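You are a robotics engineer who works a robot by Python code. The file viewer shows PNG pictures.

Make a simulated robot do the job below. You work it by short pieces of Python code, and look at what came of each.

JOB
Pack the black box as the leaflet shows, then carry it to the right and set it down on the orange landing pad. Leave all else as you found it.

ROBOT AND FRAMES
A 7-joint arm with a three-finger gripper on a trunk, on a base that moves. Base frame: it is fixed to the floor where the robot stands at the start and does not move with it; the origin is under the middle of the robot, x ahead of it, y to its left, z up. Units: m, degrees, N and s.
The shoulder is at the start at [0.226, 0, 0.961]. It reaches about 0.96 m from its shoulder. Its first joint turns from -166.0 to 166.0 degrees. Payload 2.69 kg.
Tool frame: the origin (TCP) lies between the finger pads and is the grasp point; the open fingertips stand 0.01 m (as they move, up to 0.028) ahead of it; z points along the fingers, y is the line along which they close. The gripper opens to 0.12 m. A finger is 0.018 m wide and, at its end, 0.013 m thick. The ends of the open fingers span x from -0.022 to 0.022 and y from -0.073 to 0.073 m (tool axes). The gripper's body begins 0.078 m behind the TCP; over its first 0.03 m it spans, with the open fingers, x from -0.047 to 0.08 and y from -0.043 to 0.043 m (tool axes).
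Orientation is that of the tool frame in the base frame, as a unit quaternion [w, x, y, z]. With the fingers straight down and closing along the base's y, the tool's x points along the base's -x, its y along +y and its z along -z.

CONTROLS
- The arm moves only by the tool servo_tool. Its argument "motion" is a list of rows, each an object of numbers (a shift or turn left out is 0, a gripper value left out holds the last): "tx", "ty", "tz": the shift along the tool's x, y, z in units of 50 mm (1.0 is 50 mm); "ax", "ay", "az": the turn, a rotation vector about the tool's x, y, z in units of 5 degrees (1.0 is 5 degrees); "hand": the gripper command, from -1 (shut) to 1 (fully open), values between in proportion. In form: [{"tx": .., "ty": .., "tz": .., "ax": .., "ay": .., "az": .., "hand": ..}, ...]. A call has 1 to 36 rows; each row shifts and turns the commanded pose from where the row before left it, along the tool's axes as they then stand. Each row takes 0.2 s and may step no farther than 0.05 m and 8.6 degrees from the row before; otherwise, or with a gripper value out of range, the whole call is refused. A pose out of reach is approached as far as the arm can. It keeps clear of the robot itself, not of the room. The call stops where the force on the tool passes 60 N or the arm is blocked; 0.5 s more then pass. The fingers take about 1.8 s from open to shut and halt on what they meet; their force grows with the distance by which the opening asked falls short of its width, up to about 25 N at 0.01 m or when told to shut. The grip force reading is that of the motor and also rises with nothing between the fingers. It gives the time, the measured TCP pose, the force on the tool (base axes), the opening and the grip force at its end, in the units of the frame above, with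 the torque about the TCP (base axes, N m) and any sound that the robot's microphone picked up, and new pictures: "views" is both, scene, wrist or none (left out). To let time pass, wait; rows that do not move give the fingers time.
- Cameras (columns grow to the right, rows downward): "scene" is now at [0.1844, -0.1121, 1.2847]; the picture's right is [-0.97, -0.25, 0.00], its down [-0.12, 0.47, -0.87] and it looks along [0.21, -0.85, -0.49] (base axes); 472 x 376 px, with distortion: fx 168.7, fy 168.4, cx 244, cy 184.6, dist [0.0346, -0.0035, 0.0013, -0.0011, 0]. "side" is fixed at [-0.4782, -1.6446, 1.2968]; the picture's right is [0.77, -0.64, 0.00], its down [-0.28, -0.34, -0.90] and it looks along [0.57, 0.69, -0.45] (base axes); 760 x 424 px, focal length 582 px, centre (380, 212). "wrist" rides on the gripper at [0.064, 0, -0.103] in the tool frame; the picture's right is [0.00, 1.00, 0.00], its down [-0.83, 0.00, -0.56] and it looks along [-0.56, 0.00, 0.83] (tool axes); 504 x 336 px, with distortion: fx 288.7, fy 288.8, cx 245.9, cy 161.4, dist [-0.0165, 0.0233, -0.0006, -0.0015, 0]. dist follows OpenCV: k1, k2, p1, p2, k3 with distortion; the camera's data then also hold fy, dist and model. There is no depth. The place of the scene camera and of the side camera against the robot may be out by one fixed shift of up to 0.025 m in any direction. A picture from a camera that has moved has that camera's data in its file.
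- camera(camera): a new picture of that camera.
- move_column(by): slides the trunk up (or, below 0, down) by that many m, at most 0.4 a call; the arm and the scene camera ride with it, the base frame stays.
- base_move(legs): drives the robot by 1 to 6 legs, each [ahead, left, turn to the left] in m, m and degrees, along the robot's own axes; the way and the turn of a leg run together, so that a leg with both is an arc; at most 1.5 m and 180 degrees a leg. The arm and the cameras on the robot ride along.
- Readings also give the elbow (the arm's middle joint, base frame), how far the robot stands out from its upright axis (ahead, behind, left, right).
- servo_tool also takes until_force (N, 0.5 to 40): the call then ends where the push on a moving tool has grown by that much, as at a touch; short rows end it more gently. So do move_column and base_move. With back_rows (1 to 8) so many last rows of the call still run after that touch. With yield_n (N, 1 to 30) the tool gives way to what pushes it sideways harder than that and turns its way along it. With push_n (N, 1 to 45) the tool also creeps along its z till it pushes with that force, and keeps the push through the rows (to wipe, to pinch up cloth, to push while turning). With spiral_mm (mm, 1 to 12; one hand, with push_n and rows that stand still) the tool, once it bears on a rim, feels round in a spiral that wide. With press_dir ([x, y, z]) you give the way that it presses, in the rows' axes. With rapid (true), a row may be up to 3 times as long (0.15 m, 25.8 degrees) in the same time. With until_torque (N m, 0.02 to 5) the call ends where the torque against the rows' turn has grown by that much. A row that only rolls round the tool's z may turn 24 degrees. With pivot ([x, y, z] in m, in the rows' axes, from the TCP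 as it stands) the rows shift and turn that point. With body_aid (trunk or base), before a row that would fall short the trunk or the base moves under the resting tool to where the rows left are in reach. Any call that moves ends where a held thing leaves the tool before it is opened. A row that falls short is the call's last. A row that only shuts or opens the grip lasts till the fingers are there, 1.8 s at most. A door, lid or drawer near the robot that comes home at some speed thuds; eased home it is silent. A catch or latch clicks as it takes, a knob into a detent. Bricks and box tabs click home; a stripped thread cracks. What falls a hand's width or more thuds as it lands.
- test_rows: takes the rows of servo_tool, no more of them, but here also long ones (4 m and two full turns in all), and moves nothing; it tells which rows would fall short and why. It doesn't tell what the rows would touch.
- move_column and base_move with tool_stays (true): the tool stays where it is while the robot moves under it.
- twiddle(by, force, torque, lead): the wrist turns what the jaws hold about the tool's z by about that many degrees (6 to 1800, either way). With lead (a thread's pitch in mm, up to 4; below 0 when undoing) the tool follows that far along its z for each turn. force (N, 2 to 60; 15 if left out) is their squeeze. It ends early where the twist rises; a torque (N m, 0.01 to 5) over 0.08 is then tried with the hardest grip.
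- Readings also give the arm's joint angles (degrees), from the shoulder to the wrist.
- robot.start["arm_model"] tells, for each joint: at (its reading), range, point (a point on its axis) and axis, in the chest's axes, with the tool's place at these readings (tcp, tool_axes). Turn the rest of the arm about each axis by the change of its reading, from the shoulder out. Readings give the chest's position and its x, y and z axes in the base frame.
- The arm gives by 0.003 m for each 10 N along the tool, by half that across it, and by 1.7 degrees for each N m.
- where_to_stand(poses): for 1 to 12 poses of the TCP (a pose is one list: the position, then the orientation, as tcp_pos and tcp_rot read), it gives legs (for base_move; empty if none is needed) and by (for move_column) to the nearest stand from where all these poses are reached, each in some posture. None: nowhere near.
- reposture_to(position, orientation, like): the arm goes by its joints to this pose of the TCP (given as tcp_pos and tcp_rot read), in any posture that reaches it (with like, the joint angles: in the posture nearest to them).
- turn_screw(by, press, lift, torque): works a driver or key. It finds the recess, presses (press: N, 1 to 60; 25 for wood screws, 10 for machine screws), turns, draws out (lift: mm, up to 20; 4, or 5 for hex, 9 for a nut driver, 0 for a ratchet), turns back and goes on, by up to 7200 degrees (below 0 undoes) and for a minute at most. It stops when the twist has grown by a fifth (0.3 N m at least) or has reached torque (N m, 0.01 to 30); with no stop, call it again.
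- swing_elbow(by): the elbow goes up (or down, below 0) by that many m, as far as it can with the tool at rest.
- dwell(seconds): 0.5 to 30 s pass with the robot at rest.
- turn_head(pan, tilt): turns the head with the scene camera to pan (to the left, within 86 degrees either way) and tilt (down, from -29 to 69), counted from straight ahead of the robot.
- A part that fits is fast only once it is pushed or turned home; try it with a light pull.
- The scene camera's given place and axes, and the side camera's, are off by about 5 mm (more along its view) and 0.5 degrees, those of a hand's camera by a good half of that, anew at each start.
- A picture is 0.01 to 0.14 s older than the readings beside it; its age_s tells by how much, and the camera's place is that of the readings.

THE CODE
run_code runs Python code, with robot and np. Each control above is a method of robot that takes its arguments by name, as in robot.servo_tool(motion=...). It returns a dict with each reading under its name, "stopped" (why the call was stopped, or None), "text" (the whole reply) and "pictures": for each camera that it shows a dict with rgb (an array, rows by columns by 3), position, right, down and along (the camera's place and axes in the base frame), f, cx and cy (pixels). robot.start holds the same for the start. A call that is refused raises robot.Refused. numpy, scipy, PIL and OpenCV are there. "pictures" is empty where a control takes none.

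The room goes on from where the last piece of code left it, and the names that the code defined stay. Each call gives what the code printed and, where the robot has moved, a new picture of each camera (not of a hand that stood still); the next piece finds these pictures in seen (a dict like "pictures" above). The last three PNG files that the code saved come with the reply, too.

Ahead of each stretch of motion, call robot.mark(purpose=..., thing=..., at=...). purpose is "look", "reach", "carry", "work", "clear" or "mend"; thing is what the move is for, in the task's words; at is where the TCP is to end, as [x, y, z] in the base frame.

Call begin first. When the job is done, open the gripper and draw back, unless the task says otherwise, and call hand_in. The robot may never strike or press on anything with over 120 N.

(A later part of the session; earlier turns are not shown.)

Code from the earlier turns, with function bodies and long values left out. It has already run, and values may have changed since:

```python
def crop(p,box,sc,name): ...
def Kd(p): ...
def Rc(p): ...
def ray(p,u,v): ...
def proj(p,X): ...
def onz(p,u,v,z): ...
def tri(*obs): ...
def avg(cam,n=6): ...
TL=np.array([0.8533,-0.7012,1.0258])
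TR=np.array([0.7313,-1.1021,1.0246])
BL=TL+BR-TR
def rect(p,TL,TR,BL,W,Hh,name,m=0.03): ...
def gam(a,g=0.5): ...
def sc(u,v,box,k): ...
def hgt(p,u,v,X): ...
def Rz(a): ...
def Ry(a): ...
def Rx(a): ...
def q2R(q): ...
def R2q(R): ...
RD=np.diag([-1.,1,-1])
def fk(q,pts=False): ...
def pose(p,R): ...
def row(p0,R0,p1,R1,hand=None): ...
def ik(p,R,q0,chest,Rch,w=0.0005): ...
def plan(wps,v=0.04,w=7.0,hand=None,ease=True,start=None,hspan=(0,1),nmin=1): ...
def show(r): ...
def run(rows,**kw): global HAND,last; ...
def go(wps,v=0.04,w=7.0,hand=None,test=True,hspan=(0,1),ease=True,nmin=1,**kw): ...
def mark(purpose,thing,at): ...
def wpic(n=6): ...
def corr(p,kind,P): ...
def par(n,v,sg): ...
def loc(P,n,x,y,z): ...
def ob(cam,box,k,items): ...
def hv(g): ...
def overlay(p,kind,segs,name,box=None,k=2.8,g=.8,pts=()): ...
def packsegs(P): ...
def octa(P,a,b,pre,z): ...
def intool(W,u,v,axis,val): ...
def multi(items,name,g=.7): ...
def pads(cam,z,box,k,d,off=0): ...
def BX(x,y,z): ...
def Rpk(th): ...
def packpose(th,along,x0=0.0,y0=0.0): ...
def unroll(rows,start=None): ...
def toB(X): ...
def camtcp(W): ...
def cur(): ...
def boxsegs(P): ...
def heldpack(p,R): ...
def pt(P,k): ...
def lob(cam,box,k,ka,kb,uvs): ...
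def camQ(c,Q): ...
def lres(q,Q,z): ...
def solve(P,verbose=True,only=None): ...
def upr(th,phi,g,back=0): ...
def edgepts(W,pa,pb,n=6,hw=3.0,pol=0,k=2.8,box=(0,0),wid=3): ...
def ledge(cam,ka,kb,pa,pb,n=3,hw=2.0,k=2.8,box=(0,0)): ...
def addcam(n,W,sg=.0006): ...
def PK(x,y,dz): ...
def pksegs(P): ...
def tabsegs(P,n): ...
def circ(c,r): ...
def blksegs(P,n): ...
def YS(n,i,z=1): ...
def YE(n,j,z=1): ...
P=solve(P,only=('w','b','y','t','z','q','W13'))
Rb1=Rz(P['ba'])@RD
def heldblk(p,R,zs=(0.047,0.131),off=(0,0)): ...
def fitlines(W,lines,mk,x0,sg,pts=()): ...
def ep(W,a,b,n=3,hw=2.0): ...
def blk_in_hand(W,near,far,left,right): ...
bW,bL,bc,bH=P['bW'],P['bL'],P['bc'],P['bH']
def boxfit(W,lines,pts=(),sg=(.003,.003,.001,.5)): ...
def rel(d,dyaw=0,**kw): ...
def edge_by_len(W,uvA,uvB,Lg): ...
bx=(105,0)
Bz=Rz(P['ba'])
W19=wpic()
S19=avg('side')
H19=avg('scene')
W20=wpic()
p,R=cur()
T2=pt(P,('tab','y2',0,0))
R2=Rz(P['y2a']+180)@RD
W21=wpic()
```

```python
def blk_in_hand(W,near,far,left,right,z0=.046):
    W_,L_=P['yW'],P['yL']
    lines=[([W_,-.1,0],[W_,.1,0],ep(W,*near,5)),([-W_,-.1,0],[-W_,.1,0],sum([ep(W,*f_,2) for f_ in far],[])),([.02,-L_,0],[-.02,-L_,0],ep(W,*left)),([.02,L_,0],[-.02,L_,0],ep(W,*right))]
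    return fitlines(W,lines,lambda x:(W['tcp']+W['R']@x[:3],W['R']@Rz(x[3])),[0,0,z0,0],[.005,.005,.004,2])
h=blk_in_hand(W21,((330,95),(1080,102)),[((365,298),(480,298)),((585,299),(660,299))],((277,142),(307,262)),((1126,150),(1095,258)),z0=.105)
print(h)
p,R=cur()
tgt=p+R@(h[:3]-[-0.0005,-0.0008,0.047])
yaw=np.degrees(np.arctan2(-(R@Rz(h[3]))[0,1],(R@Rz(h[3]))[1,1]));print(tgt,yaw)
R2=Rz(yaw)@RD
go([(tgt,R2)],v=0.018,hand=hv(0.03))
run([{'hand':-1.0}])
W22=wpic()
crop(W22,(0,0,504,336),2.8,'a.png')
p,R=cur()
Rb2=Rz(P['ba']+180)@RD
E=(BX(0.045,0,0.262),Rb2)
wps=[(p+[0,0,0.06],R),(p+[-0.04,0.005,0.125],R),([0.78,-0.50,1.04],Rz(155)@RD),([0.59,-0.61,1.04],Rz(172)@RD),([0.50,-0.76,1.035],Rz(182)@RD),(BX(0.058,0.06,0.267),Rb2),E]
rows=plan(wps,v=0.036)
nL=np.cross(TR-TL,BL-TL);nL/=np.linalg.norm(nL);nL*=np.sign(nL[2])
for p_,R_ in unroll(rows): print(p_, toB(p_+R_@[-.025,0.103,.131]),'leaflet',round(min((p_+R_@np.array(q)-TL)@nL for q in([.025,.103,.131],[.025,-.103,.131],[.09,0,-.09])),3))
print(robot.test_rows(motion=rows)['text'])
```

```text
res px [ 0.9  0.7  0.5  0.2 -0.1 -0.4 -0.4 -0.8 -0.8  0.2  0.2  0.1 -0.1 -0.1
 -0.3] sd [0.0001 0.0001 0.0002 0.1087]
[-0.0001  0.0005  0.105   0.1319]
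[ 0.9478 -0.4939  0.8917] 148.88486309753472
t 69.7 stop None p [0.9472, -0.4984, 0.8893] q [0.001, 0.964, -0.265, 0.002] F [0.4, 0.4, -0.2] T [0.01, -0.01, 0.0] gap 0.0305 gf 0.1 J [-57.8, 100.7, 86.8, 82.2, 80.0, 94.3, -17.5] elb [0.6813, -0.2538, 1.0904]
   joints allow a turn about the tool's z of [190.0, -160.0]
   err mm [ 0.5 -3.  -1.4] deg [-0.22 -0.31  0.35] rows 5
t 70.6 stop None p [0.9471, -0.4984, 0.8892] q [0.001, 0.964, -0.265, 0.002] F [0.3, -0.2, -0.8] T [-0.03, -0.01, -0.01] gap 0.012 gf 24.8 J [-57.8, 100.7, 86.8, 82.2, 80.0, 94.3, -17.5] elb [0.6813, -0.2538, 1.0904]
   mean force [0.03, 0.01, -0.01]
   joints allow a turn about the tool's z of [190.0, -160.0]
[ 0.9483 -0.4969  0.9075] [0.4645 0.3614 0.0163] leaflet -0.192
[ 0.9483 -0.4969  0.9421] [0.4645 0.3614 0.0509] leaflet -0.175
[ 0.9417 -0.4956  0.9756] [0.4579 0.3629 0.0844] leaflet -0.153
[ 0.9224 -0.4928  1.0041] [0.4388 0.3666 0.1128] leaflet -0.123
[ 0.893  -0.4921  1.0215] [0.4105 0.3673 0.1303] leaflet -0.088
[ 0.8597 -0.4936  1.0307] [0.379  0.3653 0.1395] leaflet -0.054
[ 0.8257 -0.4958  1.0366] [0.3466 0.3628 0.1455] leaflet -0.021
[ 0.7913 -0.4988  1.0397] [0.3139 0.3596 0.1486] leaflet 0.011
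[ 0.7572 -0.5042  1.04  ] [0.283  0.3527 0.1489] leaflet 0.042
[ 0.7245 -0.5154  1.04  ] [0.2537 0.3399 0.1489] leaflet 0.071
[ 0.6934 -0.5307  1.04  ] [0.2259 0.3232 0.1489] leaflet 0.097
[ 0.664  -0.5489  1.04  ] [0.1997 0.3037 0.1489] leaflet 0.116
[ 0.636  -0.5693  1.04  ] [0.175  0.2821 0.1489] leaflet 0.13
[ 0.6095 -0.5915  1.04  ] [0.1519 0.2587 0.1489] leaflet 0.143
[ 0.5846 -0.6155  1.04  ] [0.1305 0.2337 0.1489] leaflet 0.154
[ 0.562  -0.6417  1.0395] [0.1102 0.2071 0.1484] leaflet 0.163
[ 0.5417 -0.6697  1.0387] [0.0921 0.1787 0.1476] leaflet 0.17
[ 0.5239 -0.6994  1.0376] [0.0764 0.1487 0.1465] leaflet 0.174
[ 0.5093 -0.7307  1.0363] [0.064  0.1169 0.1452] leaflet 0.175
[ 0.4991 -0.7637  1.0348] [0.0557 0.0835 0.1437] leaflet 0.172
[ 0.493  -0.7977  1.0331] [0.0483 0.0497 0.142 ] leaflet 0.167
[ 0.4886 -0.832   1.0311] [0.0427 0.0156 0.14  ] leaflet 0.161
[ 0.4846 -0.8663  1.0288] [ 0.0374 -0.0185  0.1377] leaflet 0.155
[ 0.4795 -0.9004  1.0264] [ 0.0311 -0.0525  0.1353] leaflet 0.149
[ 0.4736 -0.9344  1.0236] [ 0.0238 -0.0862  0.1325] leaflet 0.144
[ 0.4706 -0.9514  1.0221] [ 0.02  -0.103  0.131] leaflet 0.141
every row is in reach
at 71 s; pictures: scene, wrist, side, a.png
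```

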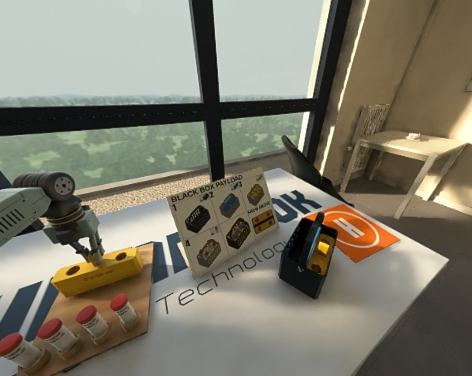

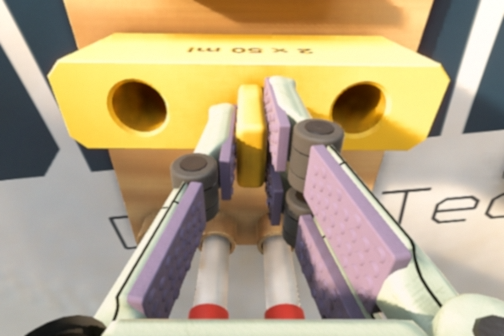

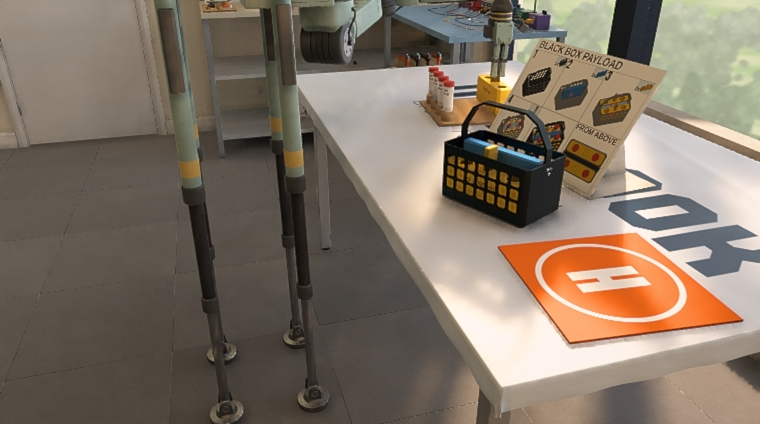

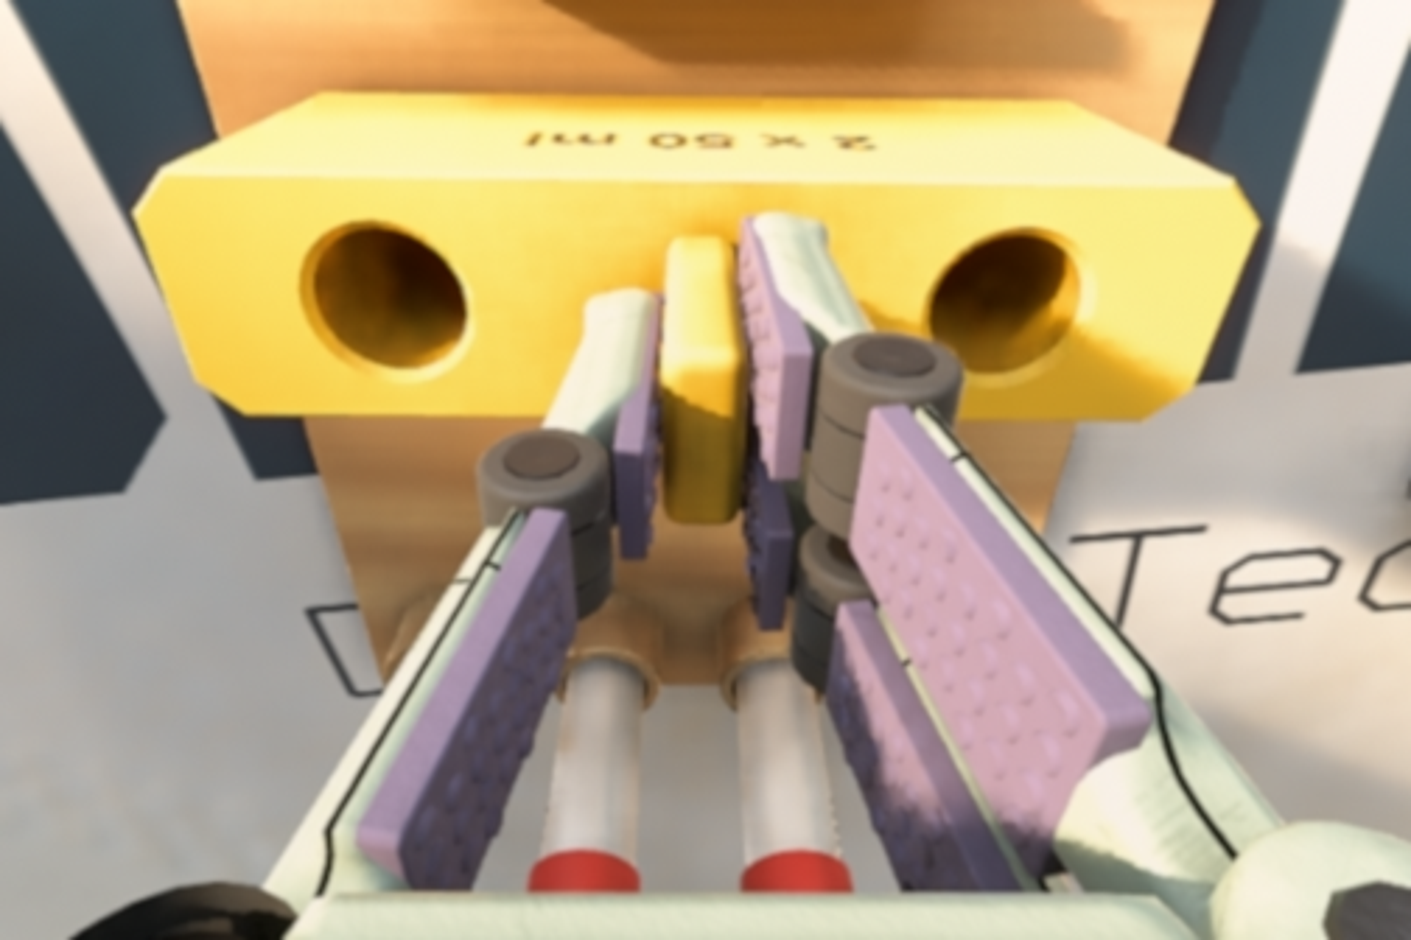

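```python
wps[-1]=(BX(0.046,0,0.263),Rb2)
mark('carry','second yellow tube carrier',BX(0.038,0,0.126))
go(wps,v=0.036)
W23=wpic();H23=avg('scene');S23=avg('side')
overlay(W23,'w',boxsegs(P),'a.png',g=.7)
overlay(W23,'w',boxsegs(P)+octa(P,'bside','bend',(),0)+[(pt(P,('bside',1,j,0)),pt(P,('bside',1,j,1))) for j in(1,-1)],'b.png',box=(105,0,400,50),k=4.7,g=.8)
crop(gam(W23['rgb'],.8),(105,0,400,50),4.7,'c.png')
print(toB(W23['tcp']),Rz(P['ba']).T@W23['R'])
```

```text
t 76.4 stop None p [0.4699, -0.9529, 1.0249] q [0.0, 1.0, 0.02, -0.002] F [-0.4, -0.3, -1.2] T [-0.01, 0.04, 0.02] gap 0.012 gf 25.0 J [10.8, 114.7, 81.2, 82.0, 66.0, 101.3, -122.6] elb [0.6169, -0.6344, 1.1762]
   joints allow a turn about the tool's z of [300.0, -50.0]
   err mm [-0.5 -0.9  1.1] deg [ 0.08  0.2  -0.15] rows 26
[ 0.0455 -0.0008  0.2641] [[ 1.     -0.0027 -0.0033]
 [-0.0027 -1.      0.0015]
 [-0.0033 -0.0015 -1.    ]]
at 76 s; pictures: scene, wrist, side, a.png, b.png, c.png
```

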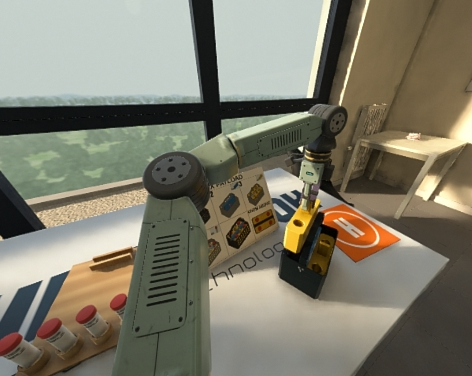

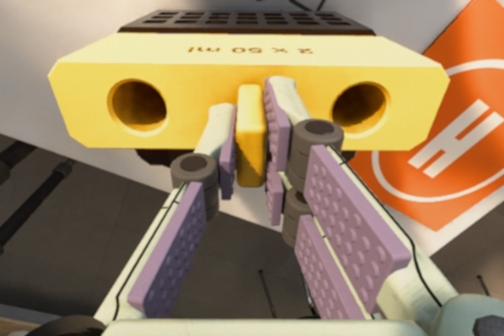

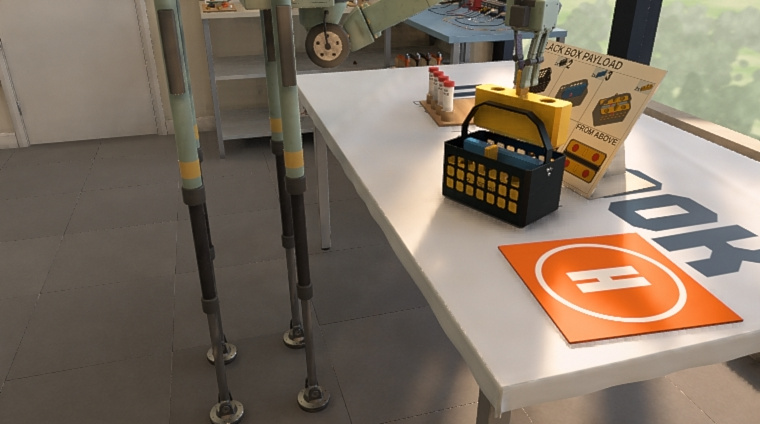

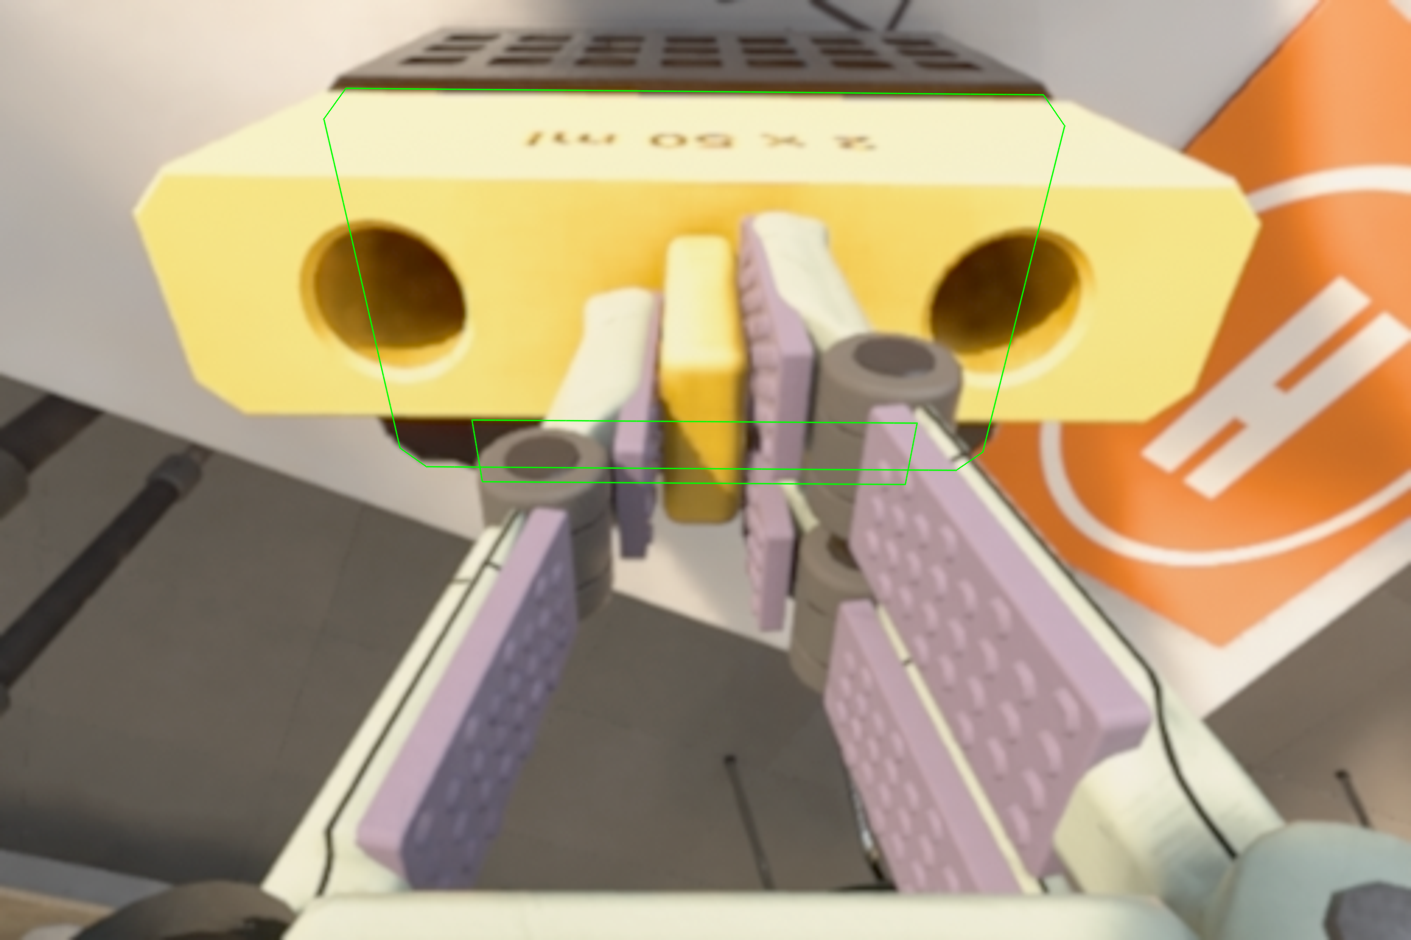

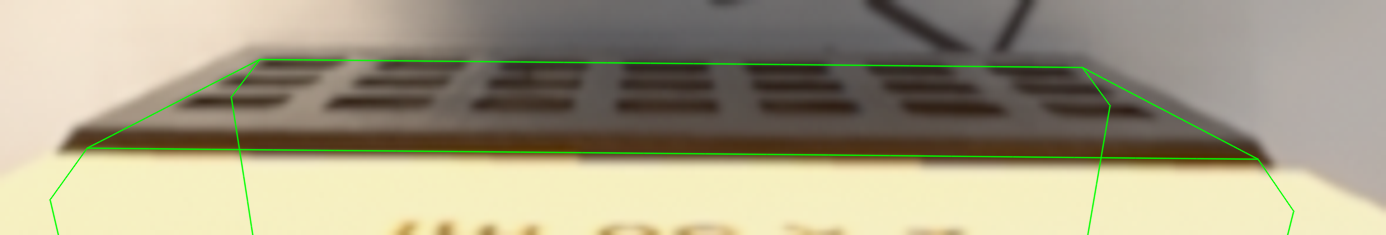

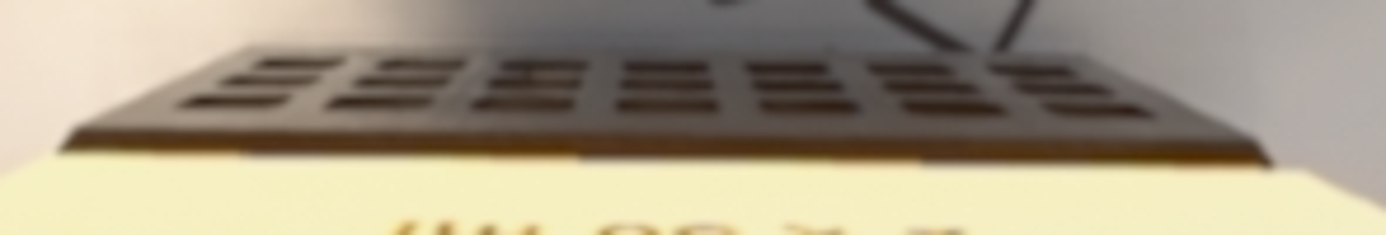

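```python
A=edge_by_len(W23,sc(47,153,bx,4.7),sc(1306,170,bx,4.7),2*(P['yL']-P['yc']));Bq=edge_by_len(W23,sc(75,126,bx,4.7),sc(1259,139,bx,4.7),2*(bL-bc))
print('block',A,'rim',Bq)
for uv in edgepts(W23,(80,153),(1250,168),4,k=4.7,box=bx): print('blk',uv,intool(W23,*uv,2,0.121))
for uv in edgepts(W23,(90,126),(1245,139),4,k=4.7,box=bx): print('rim',uv,intool(W23,*uv,2,0.148))
print(blk_in_hand(W23,((180,175),(1220,187)),[((260,413),(530,417)),((970,421),(1140,422))],((138,228),(190,368)),((1255,238),(1200,375))))
crop(gam(H23['rgb'],.5),(260,170,390,305),7,'b.png')
```

```text
block (array([ 0.0242, -0.0943,  0.1181]), array([0.0239, 0.094 , 0.1181])) rim (array([ 0.0235, -0.1005,  0.1465]), array([0.0237, 0.0974, 0.1465]))
blk [131.48    32.0809] [ 0.0238 -0.0835  0.121 ]
blk [207.8204  33.0596] [ 0.0237 -0.0295  0.121 ]
blk [284.1609  34.0383] [0.0237 0.0248 0.121 ]
blk [360.5013  35.017 ] [0.0237 0.0795 0.121 ]
rim [133.4742  26.8191] [ 0.023 -0.091  0.148]
rim [208.8382  27.4674] [ 0.0232 -0.0316  0.148 ]
rim [284.1965  28.6156] [0.023  0.0279 0.148 ]
rim [359.5605  29.2638] [0.0232 0.0878 0.148 ]
  res px [ 0.2  0.4  0.5  0.5  0.3 -1.  -0.7 -0.9 -1.2  0.   0.3  0.3 -0.2 -0.1
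 -0.2] sd [0.0001 0.0001 0.0001 0.0852]
[-0.0025 -0.0004  0.0464  0.0621]
at 76 s; pictures: b.png
```

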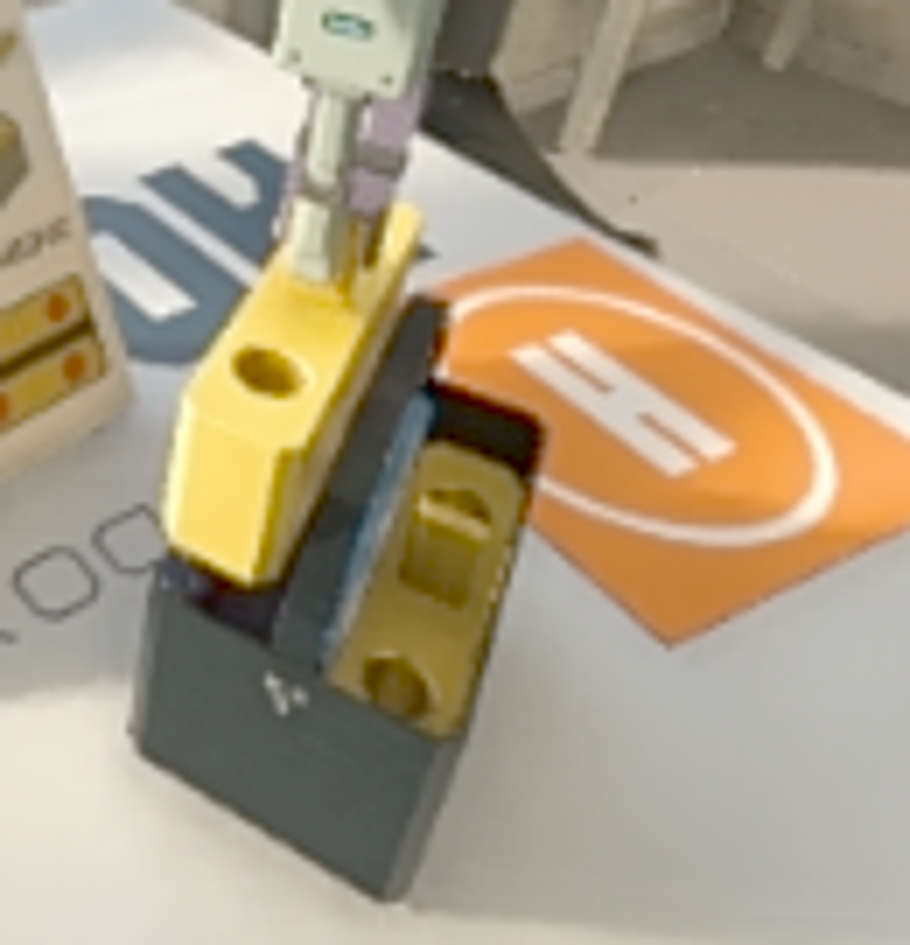

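```python
p,R=cur()
a=p+Bz@[-0.0042,0.0012,-0.015]
go([(a,R),(a-[0,0,0.045],R)],v=0.004,ease=False,until_force=7)
W24=wpic();H24=avg('scene')
overlay(W24,'w',boxsegs(P),'a.png',g=.7)
crop(gam(H24['rgb'],.5),(260,170,390,305),7,'b.png')
print(toB(W24['tcp']),Rz(P['ba']).T@W24['R'])
```

```text
t 80.1 stop None p [0.4654, -0.9502, 0.9626] q [0.0, 1.0, 0.019, -0.002] F [-0.2, 0.3, -1.5] T [0.0, 0.01, 0.01] gap 0.012 gf 25.1 J [9.4, 110.8, 84.6, 88.4, 69.0, 95.6, -125.2] elb [0.6327, -0.6333, 1.1552]
   joints allow a turn about the tool's z of [300.0, -50.0]
   err mm [-0.7  1.8 -1.2] deg [ 0.04  0.01 -0.08] rows 16
[0.0407 0.0022 0.2029] [[ 1.     -0.0041 -0.0035]
 [-0.0041 -1.      0.0021]
 [-0.0035 -0.0021 -1.    ]]
at 80 s; pictures: scene, wrist, side, a.png, b.png
```

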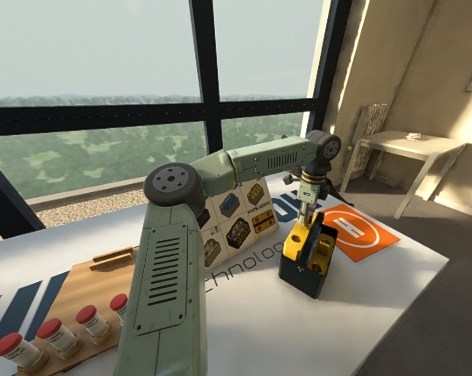

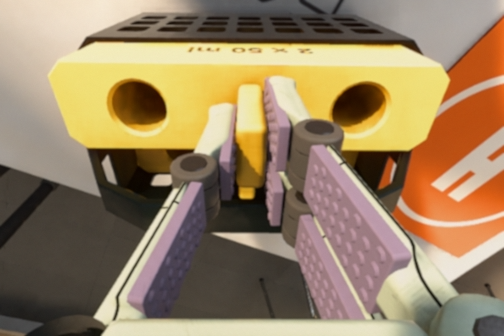

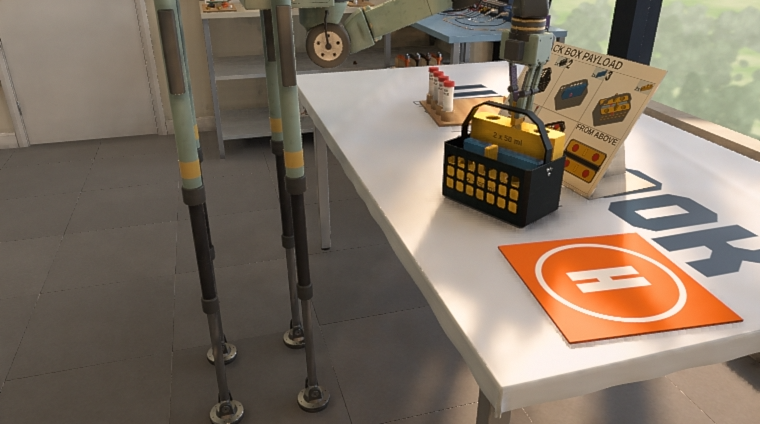

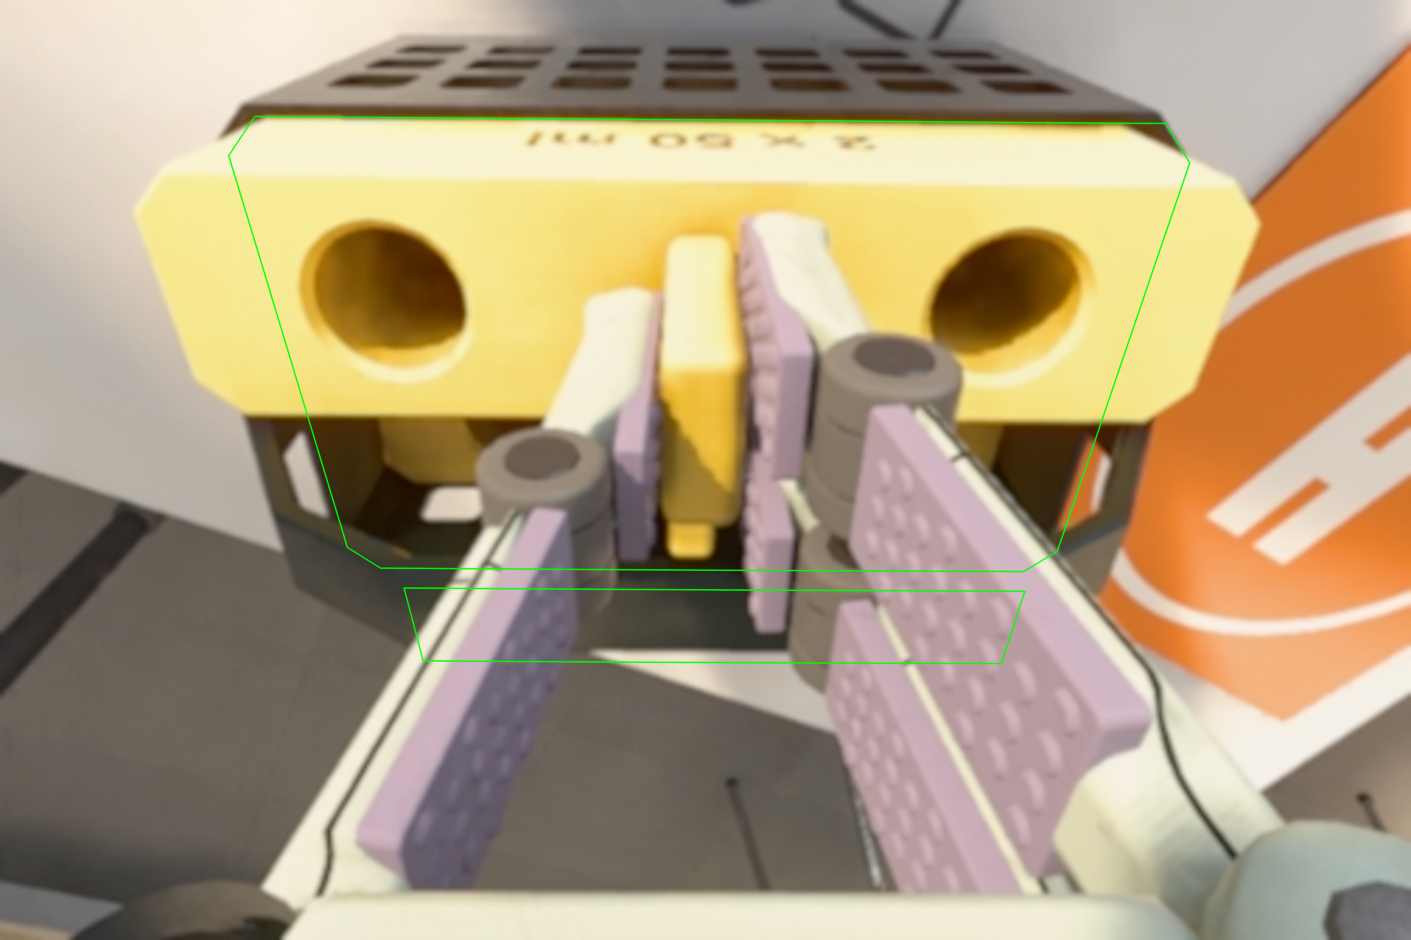

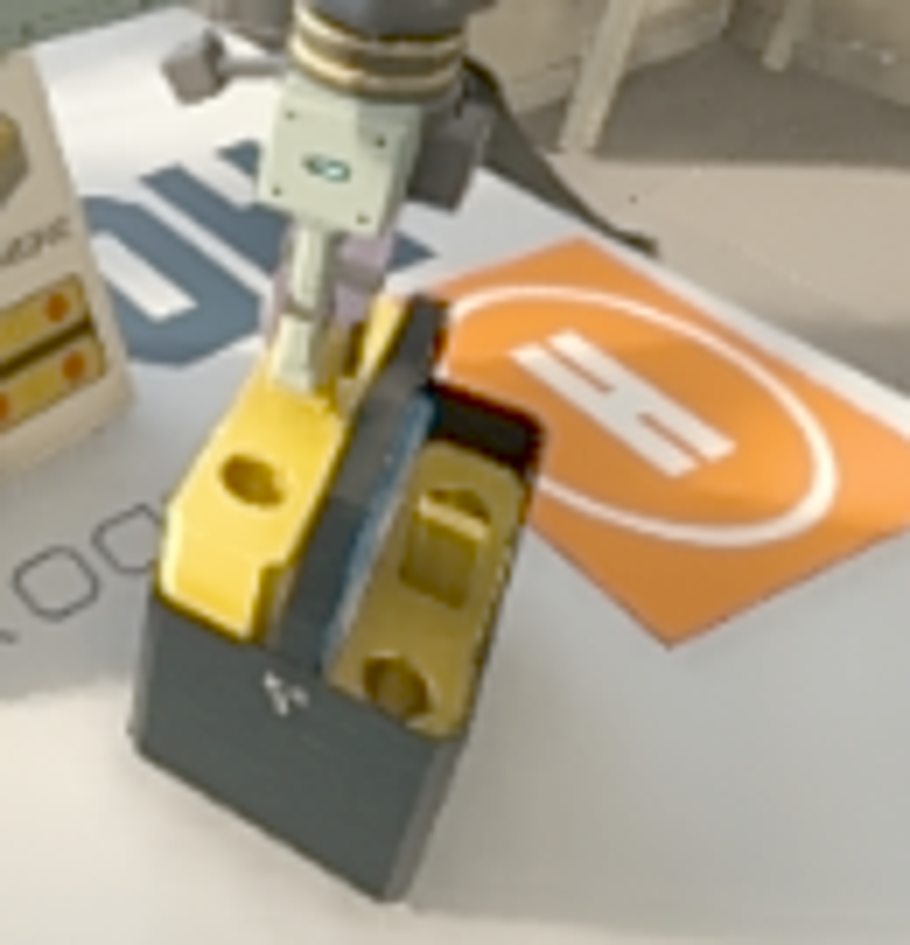

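```python
p,R=cur()
rows=plan([(p+Bz@[-0.001,-0.001,-0.074],R)],v=0.005,ease=False)+[{'tz':0.0015/0.05}]*6
run(rows,until_force=4)
W25=wpic()
overlay(W25,'w',boxsegs(P),'a.png',g=.7)
print(toB(W25['tcp']),Rz(P['ba']).T@W25['R'])
```

```text
t 84.8 stop stopped in row 21: the force on the tool changed by as much as was asked; the commanded pose now lies on the row's line, as far along as the tool got p [0.4648, -0.9527, 0.8832] q [0.0, 1.0, 0.019, -0.002] F [0.0, 0.0, 0.1] T [-0.01, 0.02, -0.01] gap 0.012 gf 25.2 J [9.1, 105.6, 90.4, 92.8, 74.2, 88.8, -127.0] elb [0.6464, -0.6405, 1.1146]
   joints allow a turn about the tool's z of [300.0, -50.0]
   stopped in row 21 the force on the tool changed by as much as was asked; the commanded pose now lies on the row's line, as far along as the tool got
[ 0.0396 -0.0008  0.1236] [[ 1.     -0.0045 -0.005 ]
 [-0.0045 -1.      0.0015]
 [-0.005  -0.0015 -1.    ]]
at 85 s; pictures: scene, wrist, side, a.png
```

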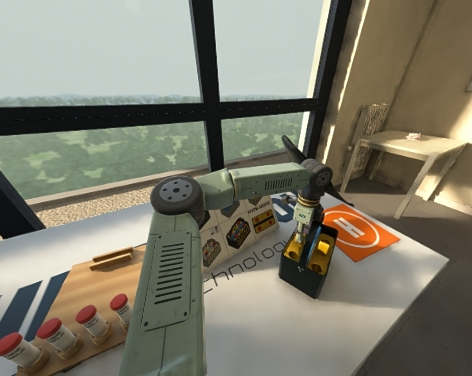

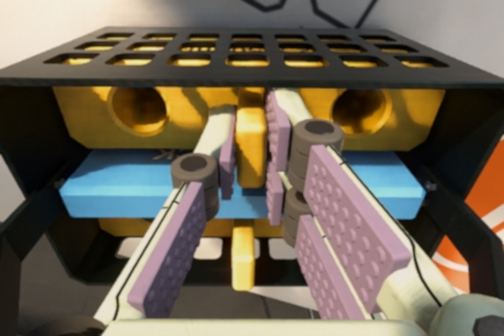

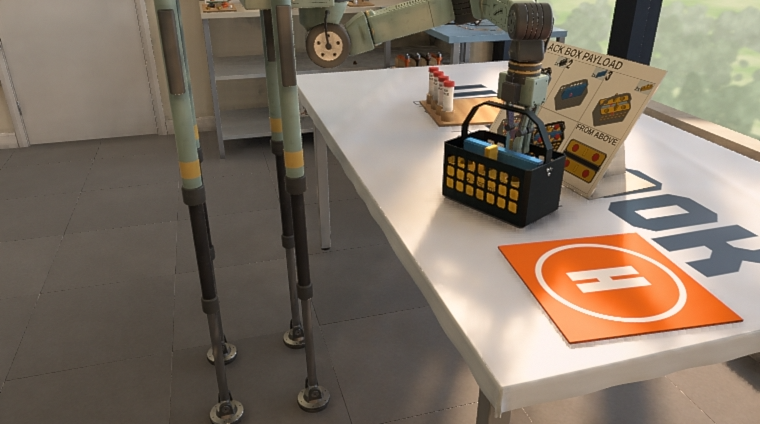

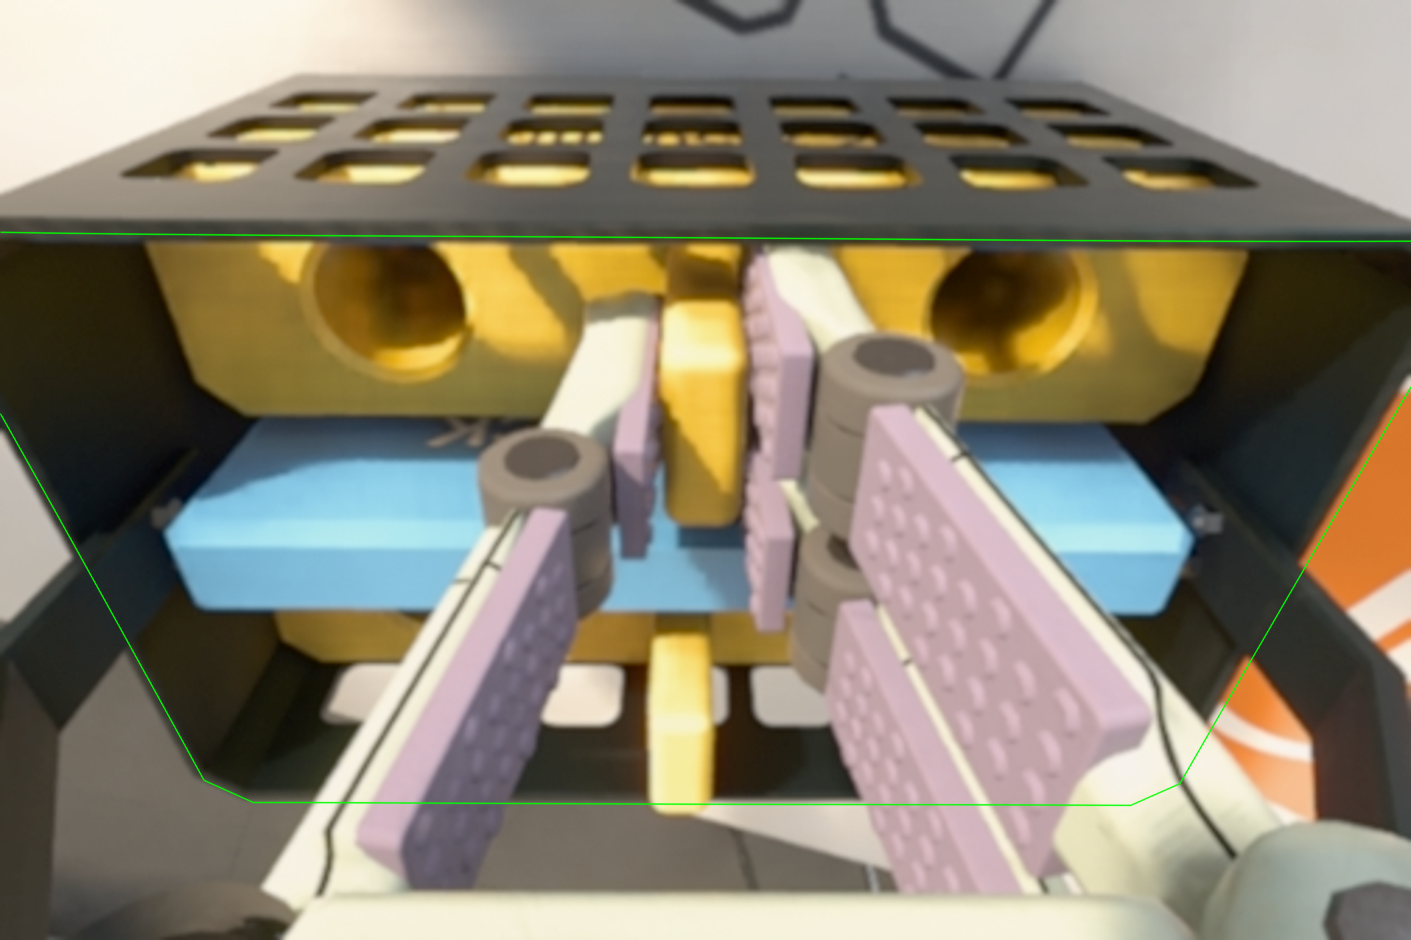

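```python
mark('clear','second yellow tube carrier',BX(0.043,0,0.25))
run([{'hand':hv(0.035)}])
W26=wpic(3)
p,R=cur()
go([(p+[-0.001,0,0.04],Rb2),(p+[0.003,0,0.125],Rb2)],v=0.025)
W27=wpic()
Rv2=Rz(239.4)@RD;Rv1=Rz(59.4)@RD
V=[pt(P,('v',i)) for i in range(4)];print(V)
mark('reach','first red-capped tube',V[3]+[0,0,.01])
go([([0.52,-0.80,1.015],Rz(196)@RD),([0.68,-0.56,0.985],Rz(228)@RD),(V[3]+[0,0,0.058],Rv2)],v=0.04,w=7.5,hand=hv(0.06))
W28=wpic()
def holesegs(z=0.0785): return [circ(BX(i*.0375,j*.06,z),.017) for i in(1,-1) for j in(1,-1)]
overlay(W27,'w',boxsegs(P)+holesegs(),'a.png',g=.7)
overlay(W28,'w',[circ(v,.0165) for v in V],'b.png')
multi([(W25,(0,50,252,250),2.8),(W26,(0,50,252,250),2.8)],'c.png')
```

```text
t 85.5 stop None p [0.4648, -0.9527, 0.8831] q [0.0, 1.0, 0.019, -0.002] F [0.7, 0.5, -0.2] T [-0.02, 0.02, 0.04] gap 0.0346 gf 0.0 J [9.1, 105.6, 90.4, 92.8, 74.2, 88.8, -127.0] elb [0.6464, -0.6405, 1.1146]
   mean force [-0.19, 0.28, 0.13]
   joints allow a turn about the tool's z of [300.0, -50.0]
t 87.4 stop None p [0.4679, -0.9521, 1.0104] q [-0.001, 1.0, 0.023, -0.002] F [0.3, 0.3, 0.0] T [0.02, -0.01, 0.0] gap 0.0346 gf 0.1 J [10.4, 114.7, 82.9, 83.6, 65.6, 99.0, -123.5] elb [0.621, -0.632, 1.1761]
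   joints allow a turn about the tool's z of [300.0, -50.0]
   err mm [0.3 0.6 2.9] deg [-0.01  0.24  0.32] rows 7
[array([ 0.8444, -0.3303,  0.8722]), array([ 0.8128, -0.3827,  0.8722]), array([ 0.7811, -0.436 ,  0.8722]), array([ 0.7498, -0.489 ,  0.8722])]
t 91.0 stop None p [0.7502, -0.4899, 0.9281] q [-0.001, 0.87, 0.493, 0.001] F [-0.3, -0.2, -0.1] T [-0.01, 0.02, 0.02] gap 0.0594 gf 0.1 J [-76.6, 102.0, 73.1, 122.0, 71.0, 97.6, -130.6] elb [0.602, -0.1637, 1.103]
   joints allow a turn about the tool's z of [300.0, -40.0]
   err mm [ 0.2  1.  -2.3] deg [ 0.25 -0.18 -0.5 ] rows 16
at 91 s; pictures: scene, wrist, side, a.png, b.png, c.png
```

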